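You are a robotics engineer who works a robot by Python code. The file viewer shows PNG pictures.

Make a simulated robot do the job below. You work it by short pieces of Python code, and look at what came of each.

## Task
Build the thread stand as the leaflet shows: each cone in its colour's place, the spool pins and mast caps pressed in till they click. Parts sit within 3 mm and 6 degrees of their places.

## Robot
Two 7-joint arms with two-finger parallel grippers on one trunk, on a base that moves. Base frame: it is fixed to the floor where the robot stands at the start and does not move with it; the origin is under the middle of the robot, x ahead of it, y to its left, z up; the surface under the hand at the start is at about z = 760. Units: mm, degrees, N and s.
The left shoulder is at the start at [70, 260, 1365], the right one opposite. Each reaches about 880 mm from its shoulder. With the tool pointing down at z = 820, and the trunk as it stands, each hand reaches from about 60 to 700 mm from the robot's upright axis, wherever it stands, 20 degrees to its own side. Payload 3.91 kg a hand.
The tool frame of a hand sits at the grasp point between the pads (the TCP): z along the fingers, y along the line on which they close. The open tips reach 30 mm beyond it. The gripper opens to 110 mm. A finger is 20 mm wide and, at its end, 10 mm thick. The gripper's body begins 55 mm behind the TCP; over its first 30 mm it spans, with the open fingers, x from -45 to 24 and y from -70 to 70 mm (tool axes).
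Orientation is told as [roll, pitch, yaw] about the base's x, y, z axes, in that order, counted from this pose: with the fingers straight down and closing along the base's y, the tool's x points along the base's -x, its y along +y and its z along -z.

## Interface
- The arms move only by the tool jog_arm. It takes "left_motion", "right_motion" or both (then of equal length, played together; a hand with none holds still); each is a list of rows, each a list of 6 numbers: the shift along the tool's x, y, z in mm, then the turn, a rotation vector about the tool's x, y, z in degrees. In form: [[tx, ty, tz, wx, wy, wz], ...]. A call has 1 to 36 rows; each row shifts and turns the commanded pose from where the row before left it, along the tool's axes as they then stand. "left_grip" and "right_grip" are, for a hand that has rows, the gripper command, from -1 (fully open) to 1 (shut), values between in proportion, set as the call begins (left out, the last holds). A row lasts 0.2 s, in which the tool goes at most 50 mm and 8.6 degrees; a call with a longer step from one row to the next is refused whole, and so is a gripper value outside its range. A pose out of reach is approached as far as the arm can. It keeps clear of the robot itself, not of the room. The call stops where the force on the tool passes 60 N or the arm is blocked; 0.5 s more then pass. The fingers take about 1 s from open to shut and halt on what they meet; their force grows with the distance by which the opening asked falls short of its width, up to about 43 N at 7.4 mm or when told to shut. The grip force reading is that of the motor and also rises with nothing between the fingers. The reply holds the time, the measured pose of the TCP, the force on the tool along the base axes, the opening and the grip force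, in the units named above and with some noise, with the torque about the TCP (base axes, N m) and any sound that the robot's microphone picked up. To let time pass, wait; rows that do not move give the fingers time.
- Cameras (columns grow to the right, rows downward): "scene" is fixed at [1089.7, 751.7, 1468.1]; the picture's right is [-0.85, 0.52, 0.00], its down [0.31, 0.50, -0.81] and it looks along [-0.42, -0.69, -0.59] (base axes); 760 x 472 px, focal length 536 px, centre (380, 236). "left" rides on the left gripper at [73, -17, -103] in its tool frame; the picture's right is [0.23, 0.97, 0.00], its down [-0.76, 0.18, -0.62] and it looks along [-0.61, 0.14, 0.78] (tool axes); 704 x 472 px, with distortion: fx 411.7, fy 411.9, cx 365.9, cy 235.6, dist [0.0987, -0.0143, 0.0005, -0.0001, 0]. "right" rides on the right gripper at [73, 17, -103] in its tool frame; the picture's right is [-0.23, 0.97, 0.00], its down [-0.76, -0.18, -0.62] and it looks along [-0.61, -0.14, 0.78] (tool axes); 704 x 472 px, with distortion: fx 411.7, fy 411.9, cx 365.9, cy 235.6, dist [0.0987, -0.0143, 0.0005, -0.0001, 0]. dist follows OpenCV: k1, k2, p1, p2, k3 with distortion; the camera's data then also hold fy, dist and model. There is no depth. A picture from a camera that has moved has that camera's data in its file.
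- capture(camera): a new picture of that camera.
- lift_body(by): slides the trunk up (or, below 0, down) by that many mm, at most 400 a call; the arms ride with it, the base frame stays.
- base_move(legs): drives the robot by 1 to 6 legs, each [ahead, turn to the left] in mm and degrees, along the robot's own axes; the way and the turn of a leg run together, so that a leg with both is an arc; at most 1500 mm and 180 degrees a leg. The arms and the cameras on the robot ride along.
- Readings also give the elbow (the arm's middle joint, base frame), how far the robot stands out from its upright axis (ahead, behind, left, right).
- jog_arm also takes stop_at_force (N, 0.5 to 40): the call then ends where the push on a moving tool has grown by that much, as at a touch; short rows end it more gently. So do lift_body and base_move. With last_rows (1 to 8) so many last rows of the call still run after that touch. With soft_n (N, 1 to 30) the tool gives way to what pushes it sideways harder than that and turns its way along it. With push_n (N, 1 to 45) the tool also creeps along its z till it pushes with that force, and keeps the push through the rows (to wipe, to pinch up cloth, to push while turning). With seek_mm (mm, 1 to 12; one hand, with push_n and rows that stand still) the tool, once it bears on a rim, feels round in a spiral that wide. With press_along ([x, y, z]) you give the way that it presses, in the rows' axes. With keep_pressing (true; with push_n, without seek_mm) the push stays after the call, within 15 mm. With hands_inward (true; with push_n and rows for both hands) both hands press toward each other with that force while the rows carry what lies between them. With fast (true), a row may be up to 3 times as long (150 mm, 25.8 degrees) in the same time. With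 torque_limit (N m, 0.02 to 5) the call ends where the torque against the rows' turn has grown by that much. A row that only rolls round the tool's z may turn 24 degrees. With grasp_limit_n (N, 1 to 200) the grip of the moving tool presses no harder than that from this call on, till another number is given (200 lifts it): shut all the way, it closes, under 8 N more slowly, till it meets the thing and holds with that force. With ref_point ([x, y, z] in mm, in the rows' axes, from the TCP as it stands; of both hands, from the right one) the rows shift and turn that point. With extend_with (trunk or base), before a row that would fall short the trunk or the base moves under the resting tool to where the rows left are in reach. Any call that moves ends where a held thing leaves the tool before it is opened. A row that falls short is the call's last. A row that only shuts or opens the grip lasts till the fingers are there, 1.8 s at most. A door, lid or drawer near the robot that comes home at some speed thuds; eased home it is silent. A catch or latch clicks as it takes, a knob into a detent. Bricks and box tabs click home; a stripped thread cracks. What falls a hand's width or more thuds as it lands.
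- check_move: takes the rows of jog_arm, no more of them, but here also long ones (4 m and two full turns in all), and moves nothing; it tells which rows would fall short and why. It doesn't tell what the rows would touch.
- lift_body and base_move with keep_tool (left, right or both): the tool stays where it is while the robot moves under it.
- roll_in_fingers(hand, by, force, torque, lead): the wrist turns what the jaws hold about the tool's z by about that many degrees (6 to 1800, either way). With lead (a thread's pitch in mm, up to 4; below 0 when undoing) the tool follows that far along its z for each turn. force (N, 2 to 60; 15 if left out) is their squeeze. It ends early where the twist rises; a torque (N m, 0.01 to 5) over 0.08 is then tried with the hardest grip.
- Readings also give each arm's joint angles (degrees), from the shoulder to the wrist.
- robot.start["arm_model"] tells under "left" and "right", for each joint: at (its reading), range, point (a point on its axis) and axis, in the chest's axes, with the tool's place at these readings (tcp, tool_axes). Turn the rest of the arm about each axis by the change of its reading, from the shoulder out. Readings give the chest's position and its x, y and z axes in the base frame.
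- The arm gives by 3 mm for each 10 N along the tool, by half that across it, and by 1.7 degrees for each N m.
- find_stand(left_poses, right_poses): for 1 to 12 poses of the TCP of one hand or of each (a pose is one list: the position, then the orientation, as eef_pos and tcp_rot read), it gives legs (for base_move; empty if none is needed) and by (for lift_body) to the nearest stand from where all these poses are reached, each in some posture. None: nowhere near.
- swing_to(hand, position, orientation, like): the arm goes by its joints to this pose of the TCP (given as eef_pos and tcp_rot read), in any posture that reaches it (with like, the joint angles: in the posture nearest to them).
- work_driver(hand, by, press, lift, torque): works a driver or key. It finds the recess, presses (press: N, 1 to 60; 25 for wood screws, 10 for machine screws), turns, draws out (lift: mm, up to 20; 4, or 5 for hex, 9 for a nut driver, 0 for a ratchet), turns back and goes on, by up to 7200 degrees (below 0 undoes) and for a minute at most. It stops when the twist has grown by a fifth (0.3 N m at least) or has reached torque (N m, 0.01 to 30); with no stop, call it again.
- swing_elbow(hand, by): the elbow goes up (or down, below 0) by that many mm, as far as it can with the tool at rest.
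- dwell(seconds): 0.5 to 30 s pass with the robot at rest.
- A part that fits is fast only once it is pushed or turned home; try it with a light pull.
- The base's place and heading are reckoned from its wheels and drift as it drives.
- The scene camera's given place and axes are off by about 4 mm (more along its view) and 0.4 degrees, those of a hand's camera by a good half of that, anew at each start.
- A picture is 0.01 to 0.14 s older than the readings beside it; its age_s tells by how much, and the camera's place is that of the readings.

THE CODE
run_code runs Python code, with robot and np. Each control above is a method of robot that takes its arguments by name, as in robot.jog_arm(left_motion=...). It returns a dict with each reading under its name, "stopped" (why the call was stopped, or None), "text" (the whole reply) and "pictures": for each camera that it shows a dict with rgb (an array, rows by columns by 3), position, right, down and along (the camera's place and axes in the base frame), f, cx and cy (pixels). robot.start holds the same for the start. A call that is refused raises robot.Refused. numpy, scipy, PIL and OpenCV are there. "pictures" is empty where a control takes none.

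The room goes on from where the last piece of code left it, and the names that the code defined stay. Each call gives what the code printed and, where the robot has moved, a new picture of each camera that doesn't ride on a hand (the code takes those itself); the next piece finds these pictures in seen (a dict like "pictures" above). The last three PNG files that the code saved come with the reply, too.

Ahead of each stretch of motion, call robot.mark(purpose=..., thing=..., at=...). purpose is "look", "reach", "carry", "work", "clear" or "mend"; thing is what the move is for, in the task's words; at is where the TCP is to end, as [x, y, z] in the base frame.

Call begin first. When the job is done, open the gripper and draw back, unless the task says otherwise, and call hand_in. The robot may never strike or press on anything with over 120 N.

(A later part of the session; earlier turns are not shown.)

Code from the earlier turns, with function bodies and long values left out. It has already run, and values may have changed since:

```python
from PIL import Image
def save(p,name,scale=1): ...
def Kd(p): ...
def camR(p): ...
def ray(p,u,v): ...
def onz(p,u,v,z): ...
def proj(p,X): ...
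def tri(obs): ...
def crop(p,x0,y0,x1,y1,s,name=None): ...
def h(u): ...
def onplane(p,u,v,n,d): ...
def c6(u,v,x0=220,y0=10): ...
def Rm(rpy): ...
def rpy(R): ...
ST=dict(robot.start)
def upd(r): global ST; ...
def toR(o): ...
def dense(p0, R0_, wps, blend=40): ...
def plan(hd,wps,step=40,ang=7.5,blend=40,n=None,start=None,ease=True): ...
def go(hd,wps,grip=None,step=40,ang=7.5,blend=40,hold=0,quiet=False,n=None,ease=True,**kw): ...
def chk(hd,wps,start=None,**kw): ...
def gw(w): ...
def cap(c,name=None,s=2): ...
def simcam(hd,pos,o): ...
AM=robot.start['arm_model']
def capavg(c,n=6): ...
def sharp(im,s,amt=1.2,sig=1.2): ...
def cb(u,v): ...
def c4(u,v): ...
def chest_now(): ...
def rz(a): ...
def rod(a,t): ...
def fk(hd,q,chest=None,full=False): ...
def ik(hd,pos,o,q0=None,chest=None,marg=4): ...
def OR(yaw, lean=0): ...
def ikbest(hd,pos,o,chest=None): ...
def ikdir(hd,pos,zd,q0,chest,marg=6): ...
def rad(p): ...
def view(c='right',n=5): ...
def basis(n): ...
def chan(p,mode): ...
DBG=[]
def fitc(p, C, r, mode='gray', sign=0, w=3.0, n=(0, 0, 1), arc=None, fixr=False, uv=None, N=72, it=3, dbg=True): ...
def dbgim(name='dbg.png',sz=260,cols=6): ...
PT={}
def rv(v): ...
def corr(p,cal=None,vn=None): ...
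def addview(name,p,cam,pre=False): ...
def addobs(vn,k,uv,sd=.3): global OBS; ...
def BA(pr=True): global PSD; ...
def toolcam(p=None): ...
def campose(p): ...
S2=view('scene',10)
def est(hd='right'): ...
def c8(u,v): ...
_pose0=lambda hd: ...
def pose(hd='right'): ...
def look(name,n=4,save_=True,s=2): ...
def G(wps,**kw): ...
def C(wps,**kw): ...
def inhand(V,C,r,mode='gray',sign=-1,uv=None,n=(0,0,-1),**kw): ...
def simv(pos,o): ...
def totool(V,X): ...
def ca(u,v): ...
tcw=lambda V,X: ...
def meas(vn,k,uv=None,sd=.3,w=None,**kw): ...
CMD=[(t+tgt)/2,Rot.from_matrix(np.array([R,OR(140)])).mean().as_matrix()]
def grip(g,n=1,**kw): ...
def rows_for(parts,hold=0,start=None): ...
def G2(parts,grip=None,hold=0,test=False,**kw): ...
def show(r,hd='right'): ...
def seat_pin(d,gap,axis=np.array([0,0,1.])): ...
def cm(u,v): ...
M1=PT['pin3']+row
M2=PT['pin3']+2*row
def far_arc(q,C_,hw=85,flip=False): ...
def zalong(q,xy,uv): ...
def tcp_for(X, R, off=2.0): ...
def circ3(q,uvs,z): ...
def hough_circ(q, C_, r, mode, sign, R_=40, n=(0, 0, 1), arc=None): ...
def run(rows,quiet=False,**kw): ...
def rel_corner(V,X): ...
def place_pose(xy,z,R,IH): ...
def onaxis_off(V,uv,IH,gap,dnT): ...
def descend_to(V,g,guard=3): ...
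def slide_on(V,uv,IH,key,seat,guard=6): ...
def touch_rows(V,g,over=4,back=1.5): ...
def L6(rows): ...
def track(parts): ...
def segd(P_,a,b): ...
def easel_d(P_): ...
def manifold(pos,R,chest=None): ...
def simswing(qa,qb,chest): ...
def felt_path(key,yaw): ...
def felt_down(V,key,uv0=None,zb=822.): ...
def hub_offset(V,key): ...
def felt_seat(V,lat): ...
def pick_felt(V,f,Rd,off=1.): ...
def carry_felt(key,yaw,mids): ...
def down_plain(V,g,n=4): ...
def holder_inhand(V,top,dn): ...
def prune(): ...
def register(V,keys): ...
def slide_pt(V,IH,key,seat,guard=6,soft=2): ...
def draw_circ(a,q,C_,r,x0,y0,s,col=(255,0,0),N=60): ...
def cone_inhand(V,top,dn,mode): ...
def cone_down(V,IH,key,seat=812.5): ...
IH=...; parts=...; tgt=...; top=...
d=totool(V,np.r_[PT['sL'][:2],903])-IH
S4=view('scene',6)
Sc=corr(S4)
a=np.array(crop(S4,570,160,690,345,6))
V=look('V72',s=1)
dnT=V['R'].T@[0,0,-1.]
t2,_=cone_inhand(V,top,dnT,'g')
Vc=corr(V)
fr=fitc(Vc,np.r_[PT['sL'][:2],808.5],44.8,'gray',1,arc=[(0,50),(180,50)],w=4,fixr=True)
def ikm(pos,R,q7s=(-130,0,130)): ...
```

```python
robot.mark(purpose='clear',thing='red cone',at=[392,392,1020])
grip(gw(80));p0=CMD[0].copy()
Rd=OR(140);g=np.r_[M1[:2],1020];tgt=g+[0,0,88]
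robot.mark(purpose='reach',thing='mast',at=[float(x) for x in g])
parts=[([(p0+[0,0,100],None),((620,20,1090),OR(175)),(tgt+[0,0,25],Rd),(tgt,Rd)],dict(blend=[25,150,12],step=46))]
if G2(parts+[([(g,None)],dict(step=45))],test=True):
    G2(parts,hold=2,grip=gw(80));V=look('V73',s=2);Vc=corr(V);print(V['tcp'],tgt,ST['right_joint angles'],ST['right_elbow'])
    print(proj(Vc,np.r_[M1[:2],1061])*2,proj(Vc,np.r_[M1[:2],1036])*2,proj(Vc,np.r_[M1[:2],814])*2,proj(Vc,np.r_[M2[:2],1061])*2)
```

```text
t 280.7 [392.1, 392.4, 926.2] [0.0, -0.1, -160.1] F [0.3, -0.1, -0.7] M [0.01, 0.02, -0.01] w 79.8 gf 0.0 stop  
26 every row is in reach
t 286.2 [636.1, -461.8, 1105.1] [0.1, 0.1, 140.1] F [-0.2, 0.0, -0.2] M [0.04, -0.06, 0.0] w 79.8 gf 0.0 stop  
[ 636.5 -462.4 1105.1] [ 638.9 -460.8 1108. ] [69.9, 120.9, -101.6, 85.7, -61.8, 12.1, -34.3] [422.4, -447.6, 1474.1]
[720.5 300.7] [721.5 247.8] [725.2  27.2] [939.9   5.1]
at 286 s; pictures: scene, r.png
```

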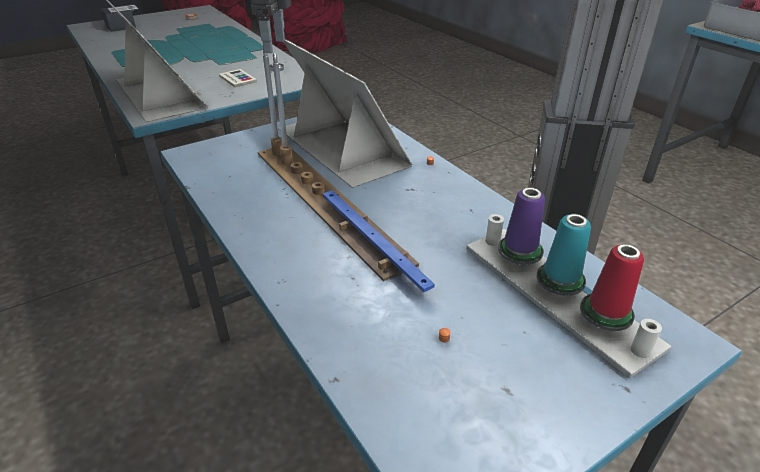

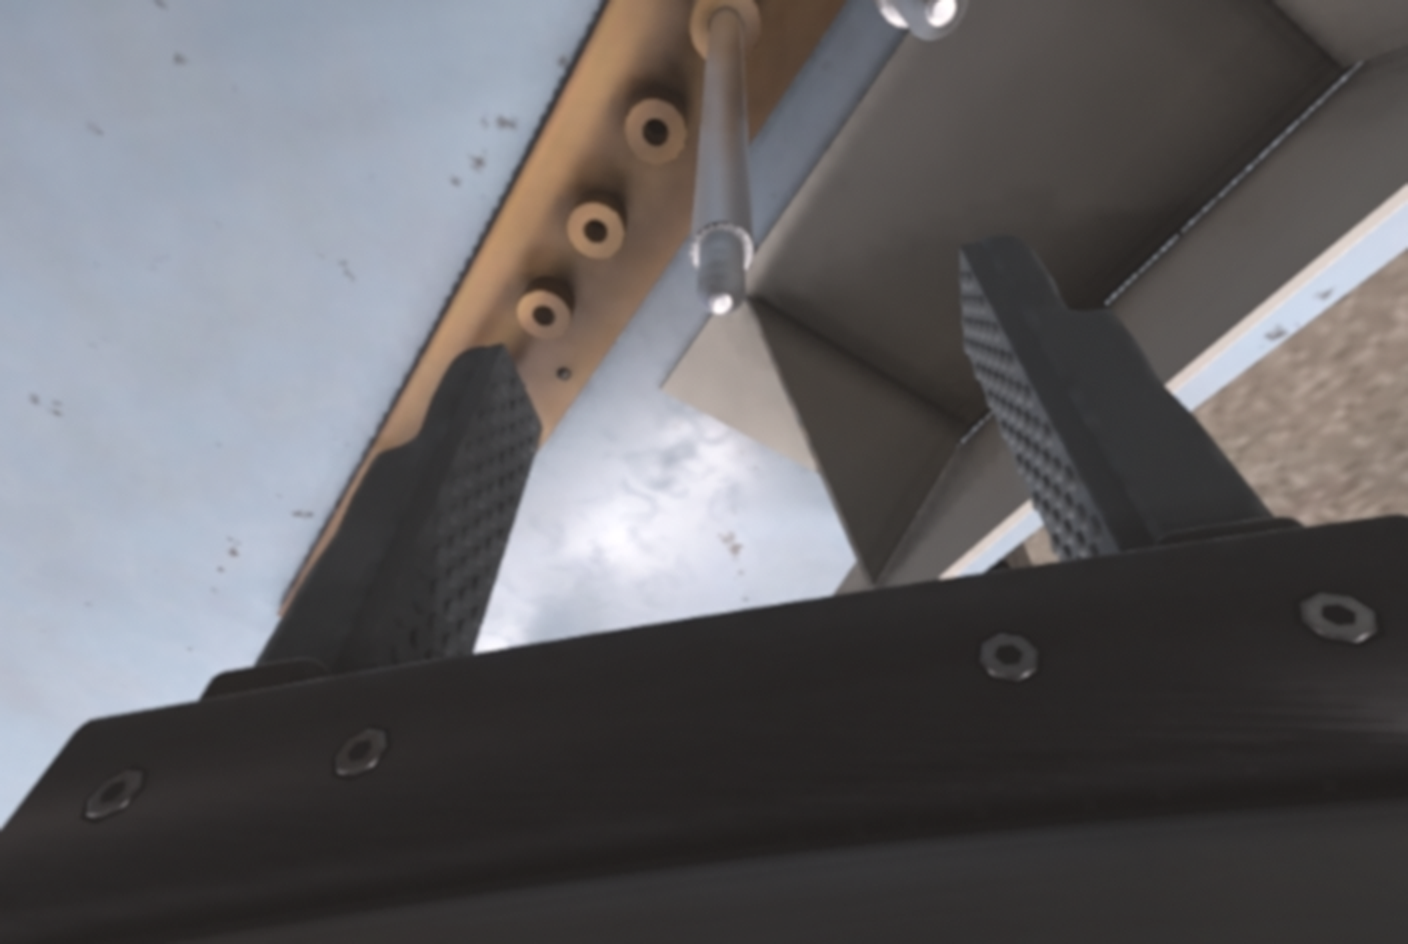

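```python
fs=fitc(Vc,np.r_[M1[:2],1036],7,'gray',0,arc=[(-90,110)],w=3);print('shoulder',fs)
ftp=fitc(Vc,np.r_[M1[:2],1061],2,'gray',-1,w=3);print('tip',ftp)
fk_=fitc(Vc,np.r_[M1[:2],814],16,'rb',0,arc=[(0,40),(180,40)],w=3);print('rack socket',fk_)
print(tri([(Vc,*ftp['uv']),(corr(S2),*c8(199,150))]))
dbgim();crop(V,335,100,390,170,12,'a.png')
g=np.r_[fs['C'][:2],1020];d=g-V['tcp'];Rt=V['R'];lat=Rt.T@np.r_[d[:2],0];dn=Rt.T@[0,0,-1.];w=np.array([.6,1,1,1,1,.5]);w/=w.sum()
run([dn*-d[2]*w[i]+(lat*(.6,.4)[i] if i<2 else 0) for i in range(6)]+[[0]],right_grip=gw(40))
grip(1,grasp_limit_n=200)
V=look('V74',s=2);print(V['tcp'],g)
```

```text
shoulder {'C': array([ 638.3, -460.2, 1036. ]), 'r': 6.72, 'uv': array([360.8, 125.7]), 'res': 0.15, 'n': 43}
tip {'C': array([ 638.3, -460.5, 1061. ]), 'r': 1.84, 'uv': array([360.9, 151.7]), 'res': 0.21, 'n': 72}
rack socket {'C': array([ 638.6, -460.4,  814. ]), 'r': 15.29, 'uv': array([362.6,  14.3]), 'res': 0.12, 'n': 23}
(array([ 638.6, -460.5, 1060.7]), [0.4, 0.4])
t 288.0 [642.0, -457.9, 1022.4] [0.1, 0.2, 140.0] F [-0.7, -0.2, 0.2] M [-0.05, -0.02, 0.03] w 39.9 gf 0.0 stop  
t 288.7 [641.8, -458.3, 1022.0] [0.3, 0.2, 140.0] F [-0.8, -0.2, -0.4] M [-0.12, 0.09, -0.03] w 13.1 gf 43.1 stop  
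[ 642.2 -459.2 1022.2] [ 638.3 -460.2 1020. ]
at 289 s; pictures: scene, dbg.png, a.png, r.png
```

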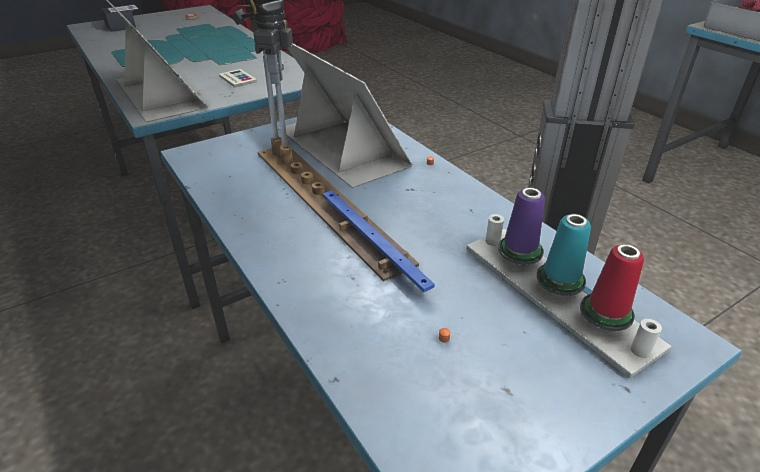

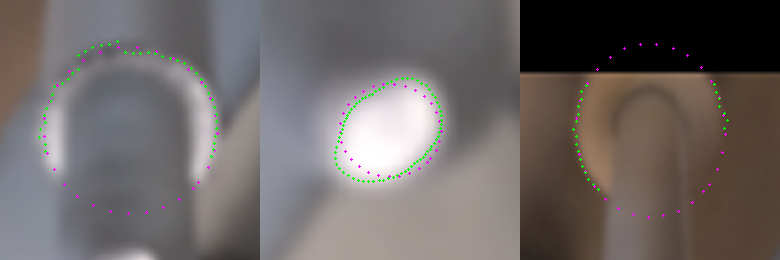

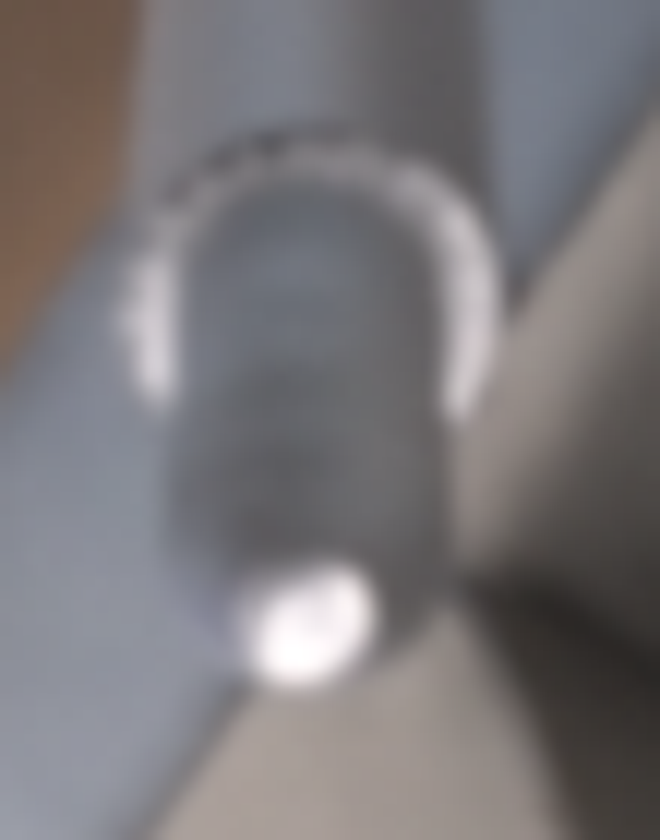

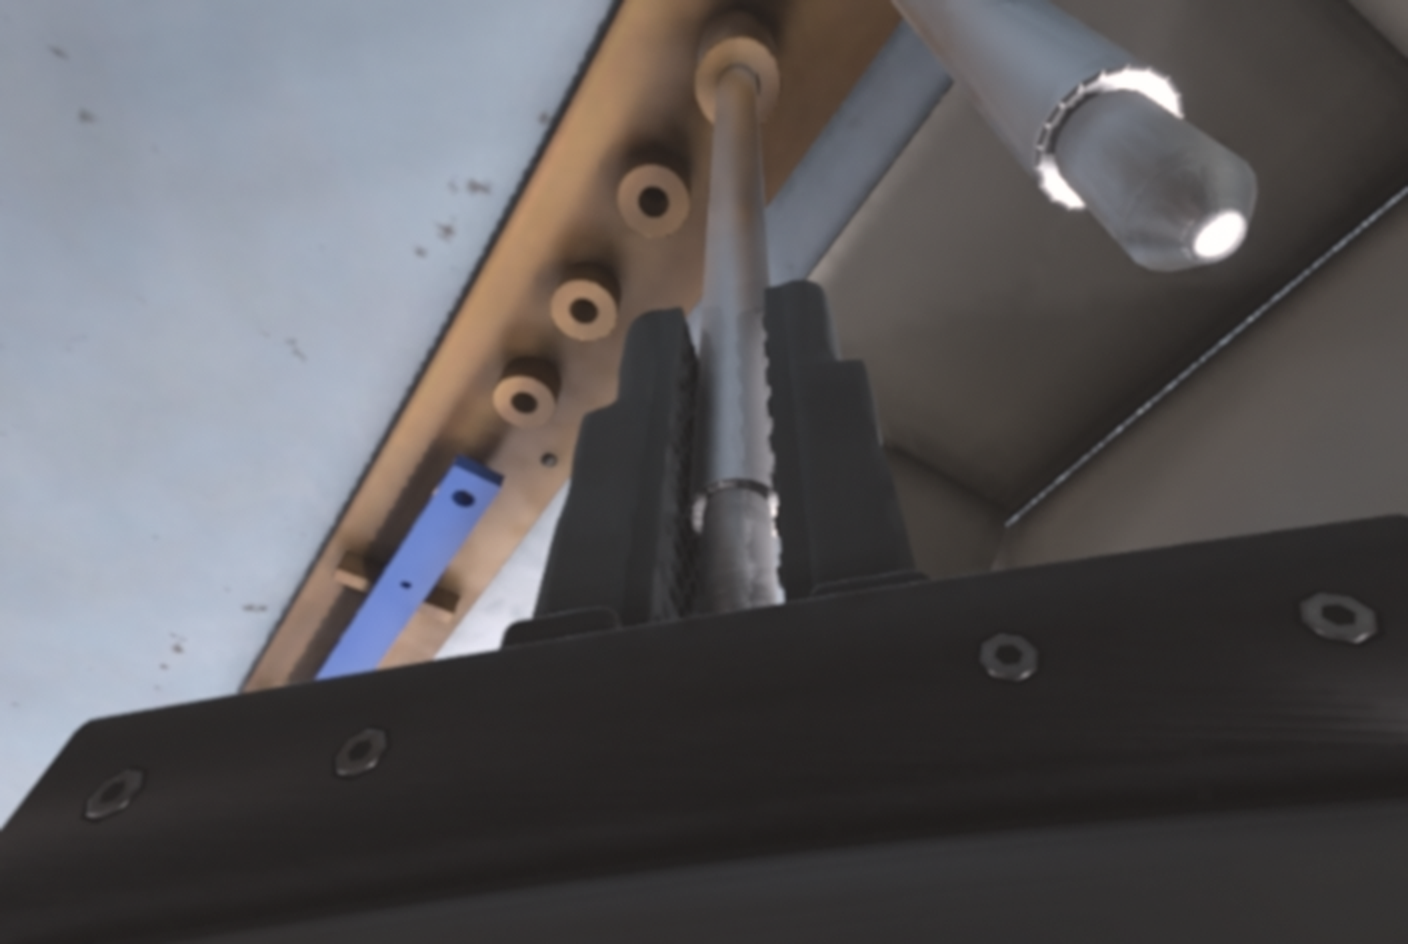

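```python
Vc=corr(V);f2=fitc(Vc,np.r_[M2[:2],1060.7],1.9,'gray',-1,uv=(h(1219),h(236)));print('mast 2 tip',f2);M2T=f2['C'].copy();DBG.clear()
meas('V74','barR');meas('V74','bar3');DBG.clear()
p0=CMD[0].copy();Rp=OR(205);tgt=np.r_[PT['mL'][:2],1115]
robot.mark(purpose='carry',thing='mast',at=[float(tgt[0]),float(tgt[1]),1030])
up=p0+[0,0,62]
parts=[([(up,None)],dict(step=21,ease=False)),([(up+[0,0,40],None),((630,60,1135),OR(175)),((540,440,1135),Rp),(tgt+[0,0,20],Rp),(tgt,Rp)],dict(blend=[20,150,70,10],step=46))]
if G2(parts+[([(tgt-[0,0,95],None)],dict(step=48,ease=False))],test=True):
    G2(parts,hold=2);V=look('V75',s=2);Vc=corr(V);print(V['tcp'],tgt,proj(Vc,PT['mL']))
    S4=view('scene',8);S4['pre']=True;crop(S4,615,270,695,360,12,'a.png');crop(V,335,10,405,80,12,'b.png')
```

```text
mast 2 tip {'C': array([ 639.6, -520. , 1060.7]), 'r': 1.86, 'uv': array([610.1, 117.9]), 'res': 0.08, 'n': 72}
bar3 bad fit {'C': array([ 627.6, -135.3,  795. ]), 'r': 2.44, 'uv': array([202.5, 292. ]), 'res': 0.05, 'n': 72}
30 right hand would fall short: row 19, 20, 21, 22, 23, 24, 25, 26, 27, 28, 29, 30 (row 19: joint 1, 2 at its end (1 is at the shoulder); short by 6.0 mm and 0.0 degrees; another posture of the arm reaches the last pose; with extend_with the robot looks for a place from which the rows are in reach)
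at 289 s; pictures: scene
```

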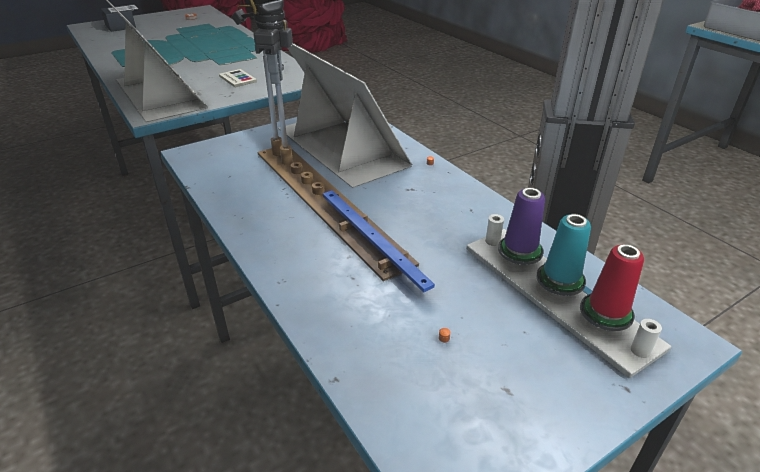

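```python
import inspect
print(ST['right_joint angles'],ST['right_elbow'],ST['chest position'],ST['trunk travel left (down, up)'])
print(np.array(AM['right']['range']))
print(ST['left_eef_pos'],ST['left_elbow'])
p=view('scene',4);save(p,'s.png',2)
```

```text
[81.1, 114.3, -122.7, 79.1, -50.4, 10.4, -33.6] [448.4, -439.8, 1425.9] [27.2, 11.9, 1424.3] [-933.0, 7.0]
[[ -66.  170.]
 [ -23.  147.]
 [-147.  147.]
 [   2.  144.]
 [ -84.   84.]
 [-115.  115.]
 [-172.  172.]]
[203.0, 616.7, 1100.8] [-26.1, 601.5, 1415.9]
at 289 s; pictures: s.png
```

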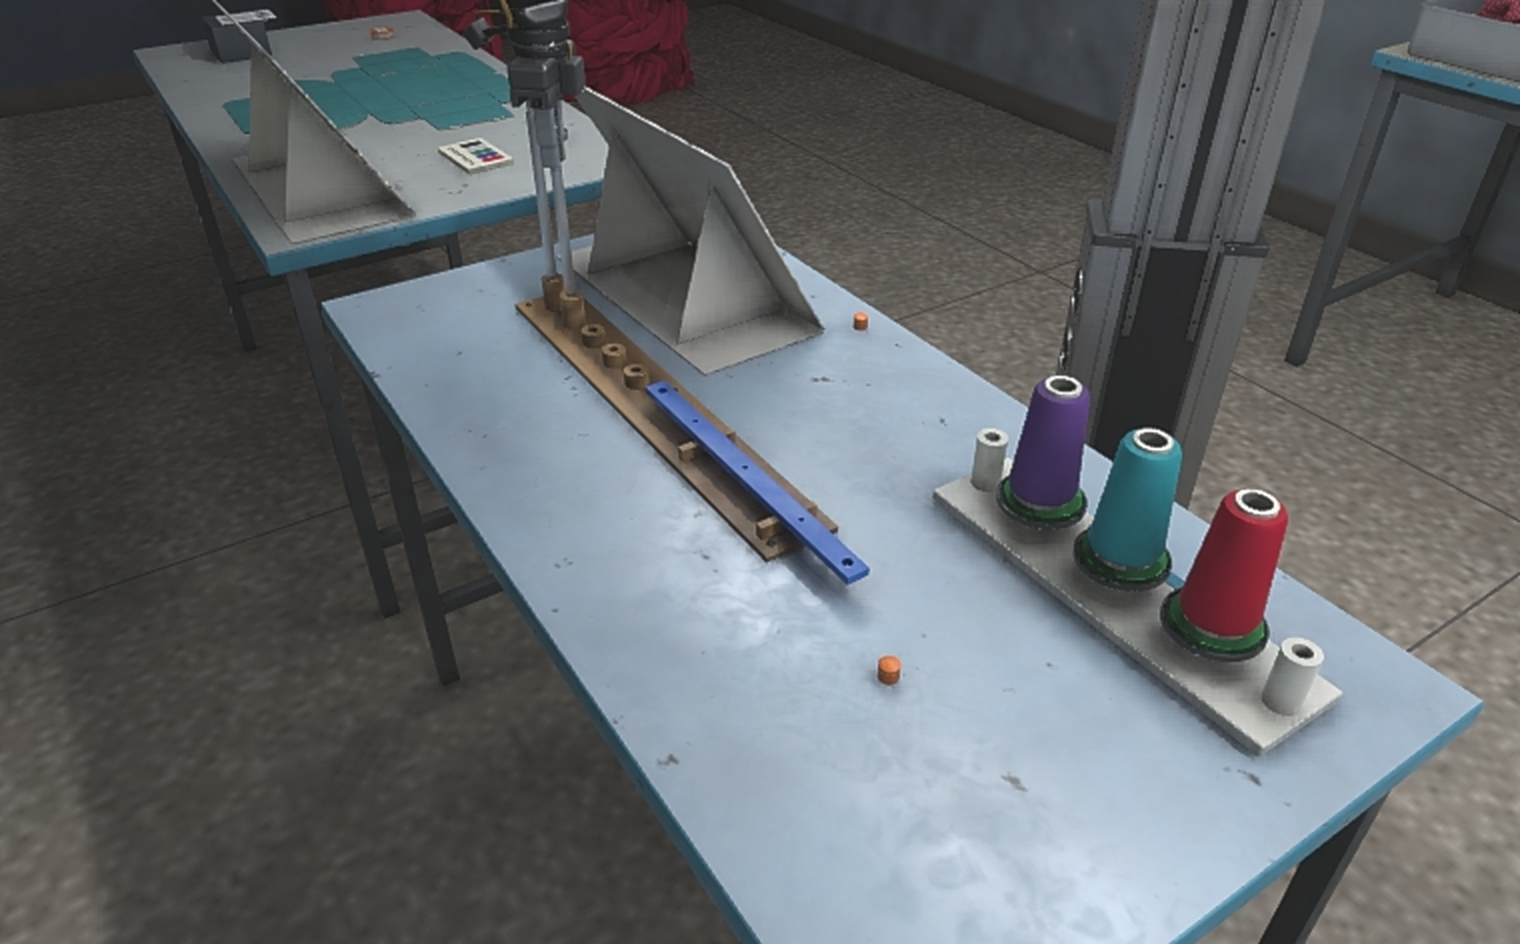

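```python
P0=CMD[0].copy();mL=PT['mL']
def tst(parts):
    rows=rows_for(parts)
    if len(rows)>36: return 'long %d'%len(rows)
    return len(rows),robot.check_move(right_motion=rows)['text'][:230]
for xm,ym,z,y1,y2 in [(630,60,1100,175,205),(700,0,1100,160,205),(700,0,1100,140,180),(700,0,1100,190,230),(700,0,1100,200,260),(740,0,1100,175,215),(740,0,1100,140,140)]:
    parts=[([(P0+[-1.5,-.6,60],None)],dict(step=20,ease=False)),
           ([(np.array([P0[0]+2,P0[1]+3,z+8]),None),((xm,ym-180,z),OR((140+y1)/2)),((xm,ym+120,z),OR(y1)),((540,470,z),OR(y2)),((mL[0],mL[1],1110),OR(y2))],dict(step=48,blend=[10,150,150,100]))]
    print((xm,ym,z,y1,y2),tst(parts))
```

```text
(630, 60, 1100, 175, 205) (28, 'every row is in reach')
(700, 0, 1100, 160, 205) (29, 'every row is in reach')
(700, 0, 1100, 140, 180) (29, 'every row is in reach')
(700, 0, 1100, 190, 230) (29, 'every row is in reach')
(700, 0, 1100, 200, 260) (29, 'every row is in reach')
(740, 0, 1100, 175, 215) (29, 'every row is in reach')
(740, 0, 1100, 140, 140) (29, 'every row is in reach')
at 289 s; pictures: scene
```

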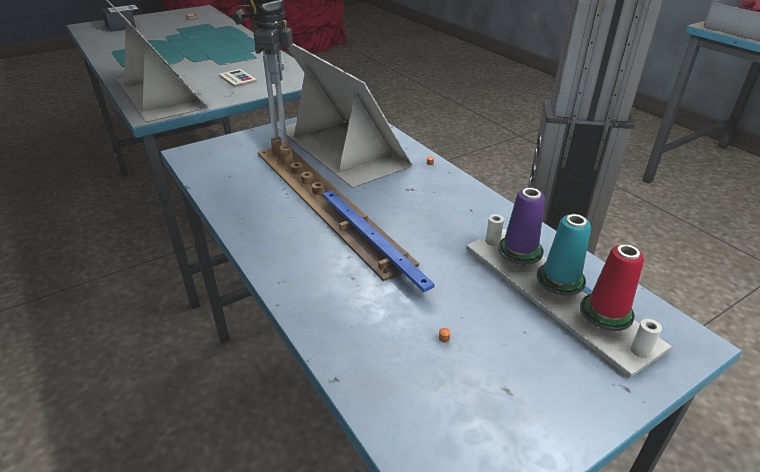

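```python
robot.mark(purpose='carry',thing='mast',at=[float(mL[0]),float(mL[1]),1112])
r=G2([([(P0+[-2,-.8,62],None)],dict(step=10,ease=False))],stop_at_force=12)
if not r['stopped']:
    p=view('scene',3);save(p,'s.png',2);SL=p
    P1=CMD[0].copy()
    parts=[([(np.array([P1[0]+2,P1[1]+3,1108]),None),((660,-160,1100),OR(155)),((660,130,1100),OR(175)),((540,472,1108),OR(200)),((mL[0],mL[1],1118),OR(205)),((mL[0],mL[1],1110),OR(205))],dict(step=48,blend=[10,150,150,100,4]))]
    print(tst(parts))
    im=crop(p,240,60,330,180,8,'c.png')
```

```text
t 291.6 [639.4, -462.1, 1084.7] [0.0, -0.3, 140.2] F [-0.1, -0.4, -0.1] M [0.02, 0.02, 0.0] w 13.1 gf 43.2 stop  
(25, 'every row is in reach')
at 292 s; pictures: scene, s.png, c.png
```

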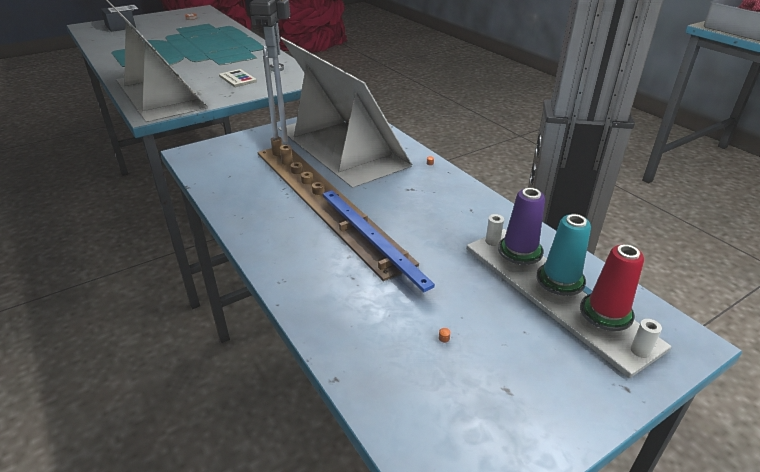

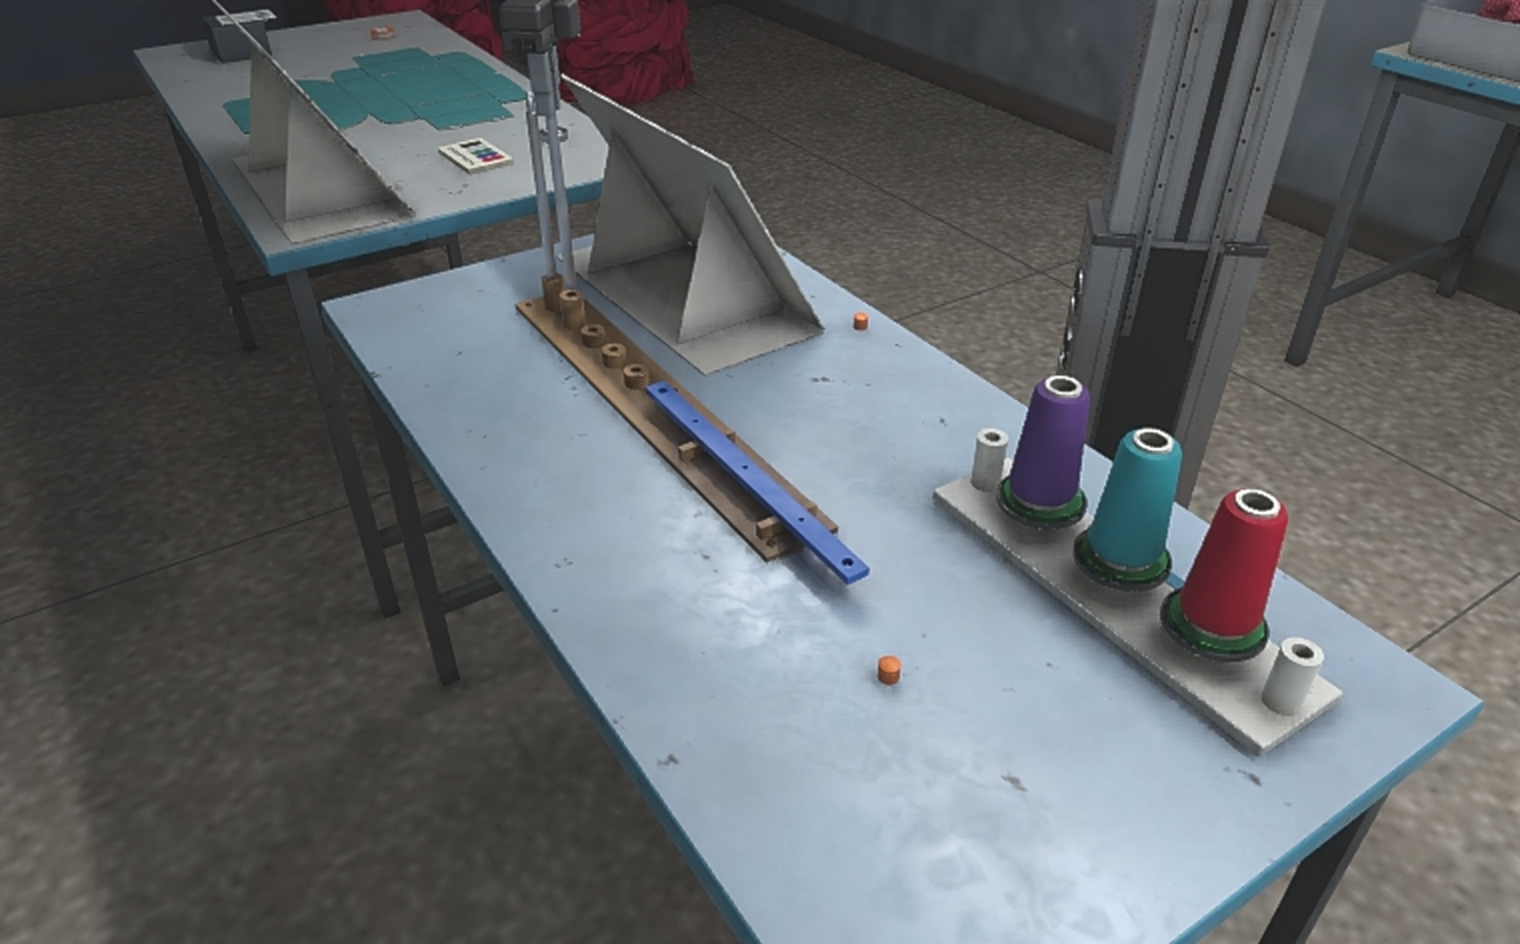

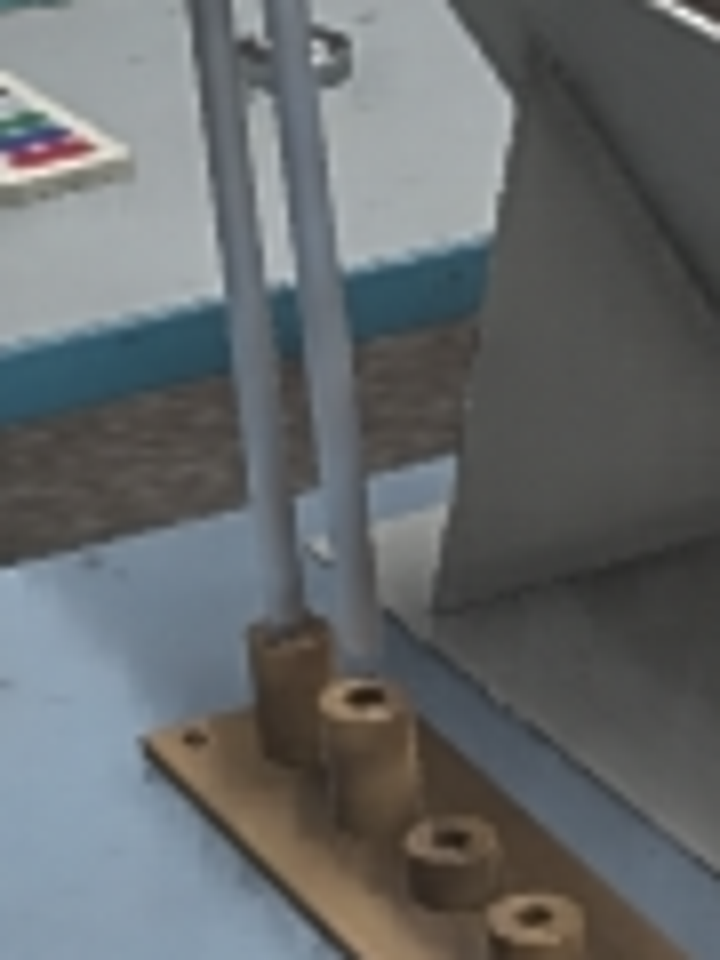

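```python
parts=[([(np.array([P1[0]+2,P1[1]+3,1104]),None),((660,-160,1100),OR(155)),((660,130,1100),OR(175)),((540,472,1108),OR(200)),((mL[0],mL[1],1116),OR(205)),((mL[0],mL[1],1106),OR(205))],dict(step=48,blend=[10,150,150,100,4]))]
r=G2(parts,hold=2)
V=look('m1a');p=view('scene',4);SM=p
im=crop(p,590,230,700,380,7,'c.png')
print(V['tcp'],rpy(V['R']))
```

```text
t 297.3 [389.7, 470.4, 1107.6] [-0.3, 0.1, -155.1] F [0.0, 0.1, -1.6] M [0.03, 0.02, 0.01] w 13.1 gf 43.1 stop  
[ 390.4  470.2 1108.1] [  -0.3    0.1 -155.1]
at 297 s; pictures: scene, r.png, c.png
```

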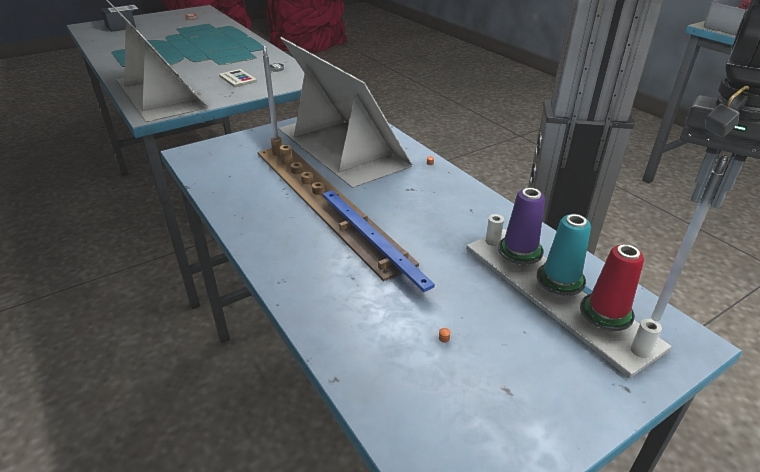

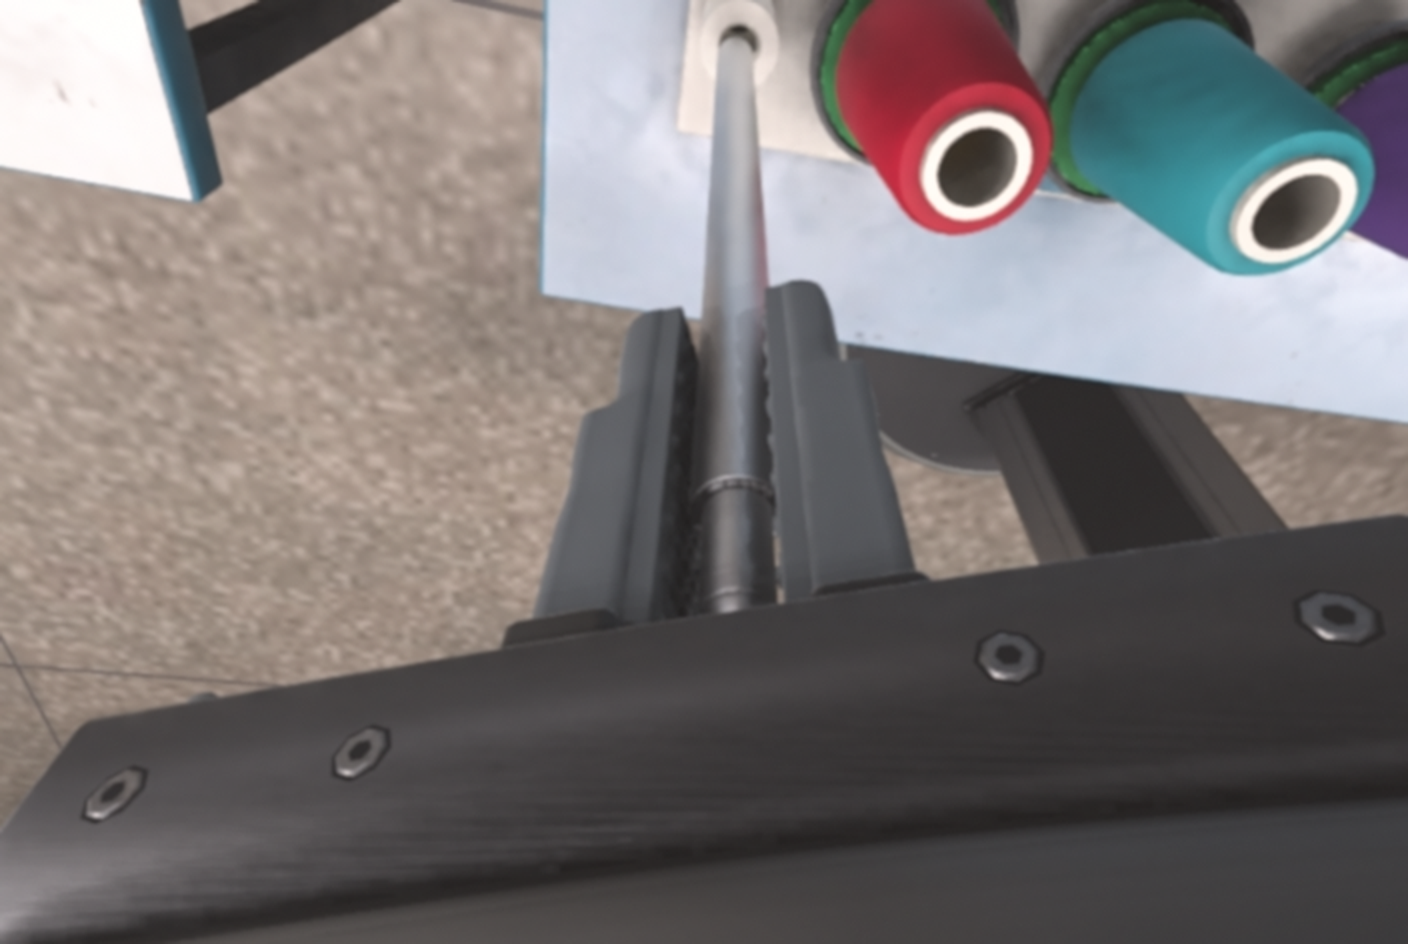

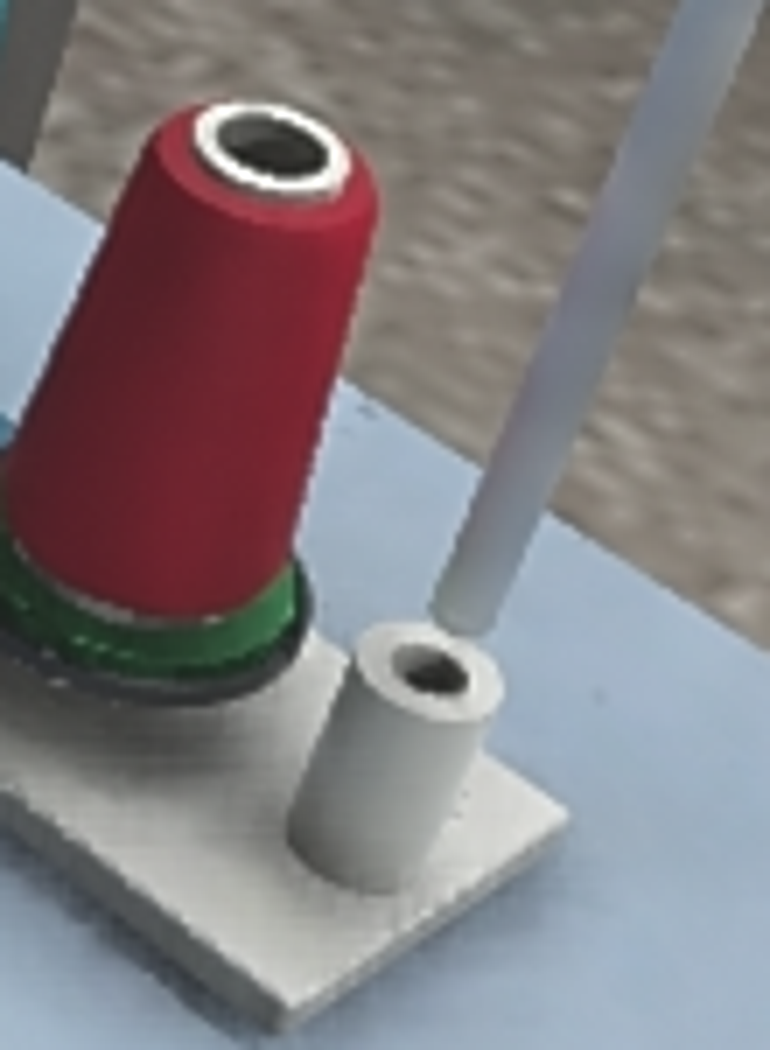

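```python
SM['pre']=True
Sc=corr(SM);Vc=corr(V)
DBG.clear()
fs=fitc(Sc,PT['mL'],8.1,'gray',1,w=2.5);fs2=fitc(Sc,PT['mL'],16,'gray',-1,w=2.5)
fv=fitc(Vc,PT['mL'],16,'gray',0,w=3,arc=[(-90,120)]);fv2=fitc(Vc,PT['mL'],8.1,'gray',1,w=3,arc=[(-90,80)],fixr=True)
print(fs,fs2,fv,fv2,sep='\n')
crop(V,340,0,400,60,16,'a.png');crop(SM,635,295,675,340,20,'b.png')
```

```text
{'C': array([388.5, 469.3, 836.9]), 'r': 8.15, 'uv': array([650.8, 325.2]), 'res': 0.22, 'n': 72}
{'C': array([388.6, 469.4, 836.9]), 'r': 15.97, 'uv': array([650.8, 325.2]), 'res': 0.2, 'n': 72}
{'C': array([388.3, 468.8, 836.9]), 'r': 16.01, 'uv': array([369.3,  22.7]), 'res': 0.08, 'n': 37}
{'C': array([387.6, 469.2, 836.9]), 'r': 8.1, 'uv': array([368.6,  23.5]), 'res': 0.14, 'n': 31}
at 297 s; pictures: a.png, b.png
```

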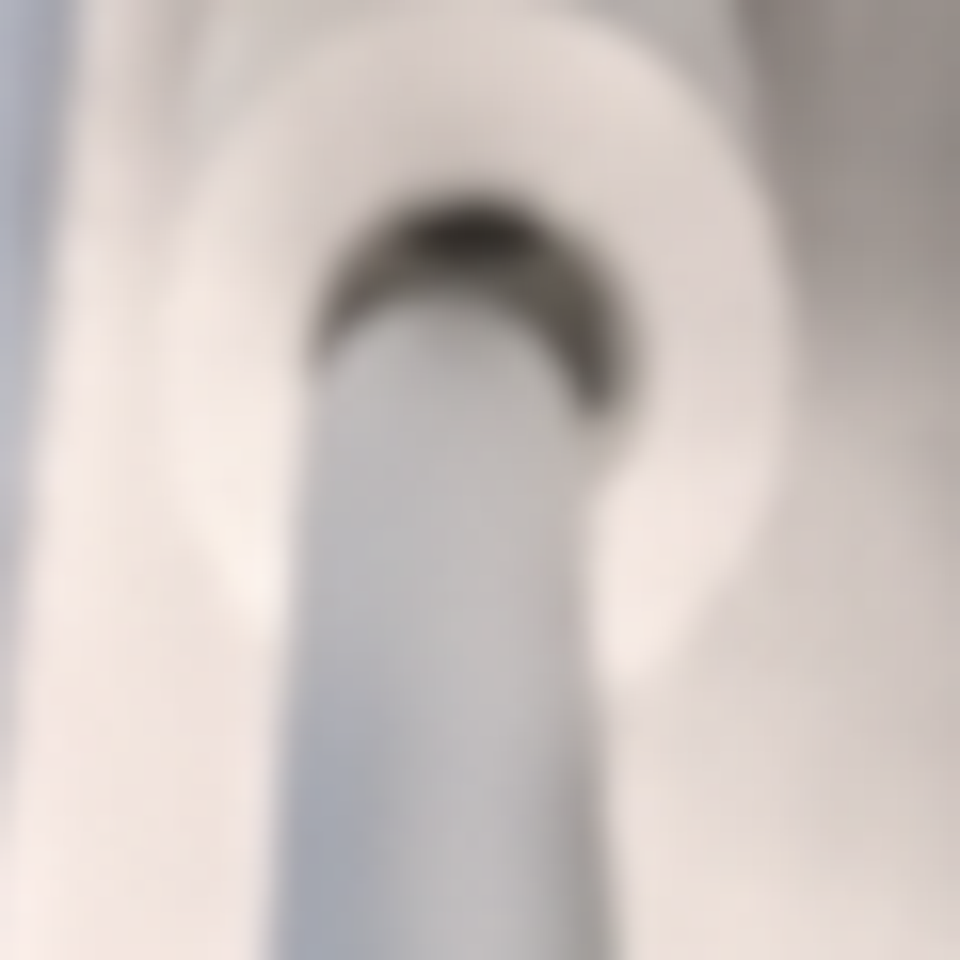

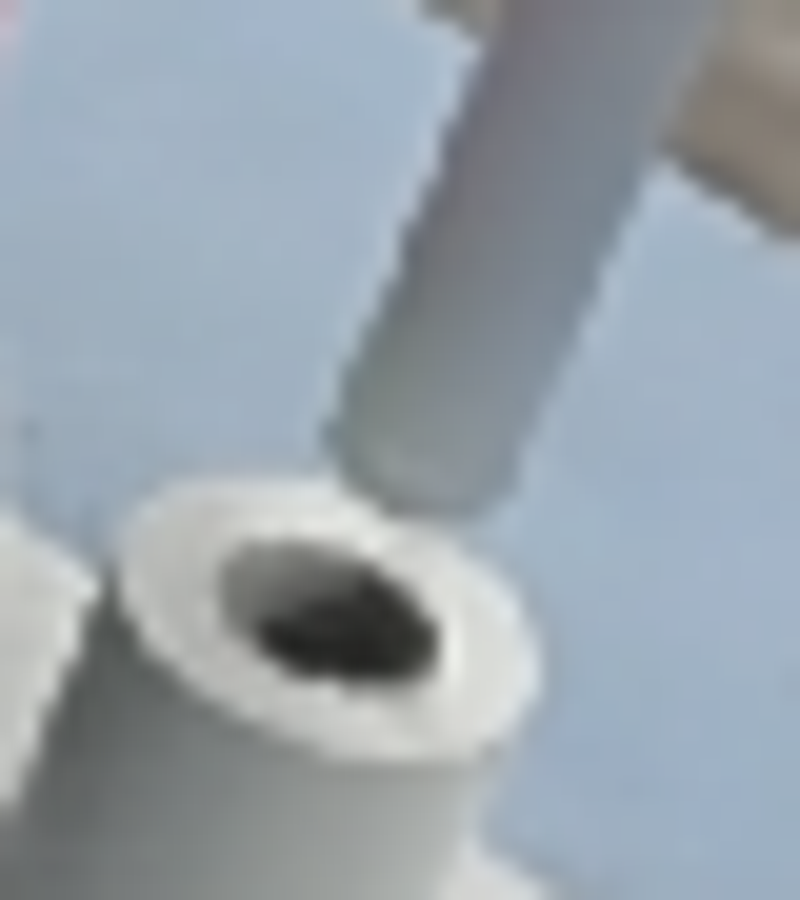

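```python
ff=fitc(Vc,(389,469,855),7,'gray',-1,w=2.5,arc=[(-90,65)],fixr=True,uv=(367.5,27.));print(ff)
F,e=tri([(Vc,*ff['uv']),(Sc,655.65,317.6)]);H,e2=tri([(Vc,*fv['uv']),(Sc,*fs['uv'])])
print(F,e,H,e2,'foot-hole',F-H)
print('foot in tool',totool(V,F))
# mast near the fingers
sh=inhand(V,(0,0,-14),7,'gray',0,arc=[(-90,60)],fixr=True,w=6);print(sh)
d=(F-V['tcp']);print('axis tilt',np.degrees(d[:2]/-d[2]))
```

```text
{'C': array([387.8, 470.4, 855. ]), 'r': 7.0, 'uv': array([367.2,  28.5]), 'res': 0.07, 'n': 23}
[387.6 470.7 855.3] [0.4, 0.4] [388.1 468.9 836.4] [0.2, 0.2] foot-hole [-0.5  1.8 18.8]
foot in tool [ -2.8  -0.5 252.8]
{'C': array([  0.4,   1.7, -14. ]), 'r': 7.0, 'uv': array([374.2, 243. ]), 'res': 0.21, 'n': 9}
axis tilt [-0.6  0.1]
at 297 s; pictures: none, as the robot has not moved
```

```python
robot.mark(purpose='carry',thing='mast',at=[388.9,469.4,1029])
Rt=V['R']
def wrow(d,R=None):
    R=CMD[1] if R is None else R
    return list(R.T@np.array(d,float))+[0,0,0]
rows=[wrow((.5,-1.7,-4),Rt),wrow((0,0,-5),Rt)]+[wrow((0,0,-5),Rt)]*16
r=run(rows,stop_at_force=6)
print(r['text'][:300])
V2=look('m1b');p=view('scene',3);crop(p,590,130,760,380,4,'c.png');print(V2['tcp'])
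```

```text
t 301.3 [391.8, 468.9, 1030.1] [-0.3, 0.0, -155.0] F [2.0, 1.5, -1.5] M [0.22, -0.15, -0.02] w 13.1 gf 42.4 stop stopped in row 18 (right hand): the force on the tool changed by as much as was asked; the commanded 
time: 301.3
left_eef_pos: [204.2, 618.4, 1101.5]
left_tcp_rot: [0.0, 0.1, 49.1]
left_ft_force: [-0.3, -0.5, 0.6]
left_moment: [0.02, -0.03, -0.02]
left_width: 110.2
left_grasp_force: 0.0
left_joint angles: [90.1, 30.5, -102.4, 84.0, -77.8, 1.4, 143.7]
left_elbow: [-26.1, 601.5, 1415.9]
right_eef_pos
[ 391.8  468.9 1030.2]
at 301 s; pictures: scene, r.png, c.png
```

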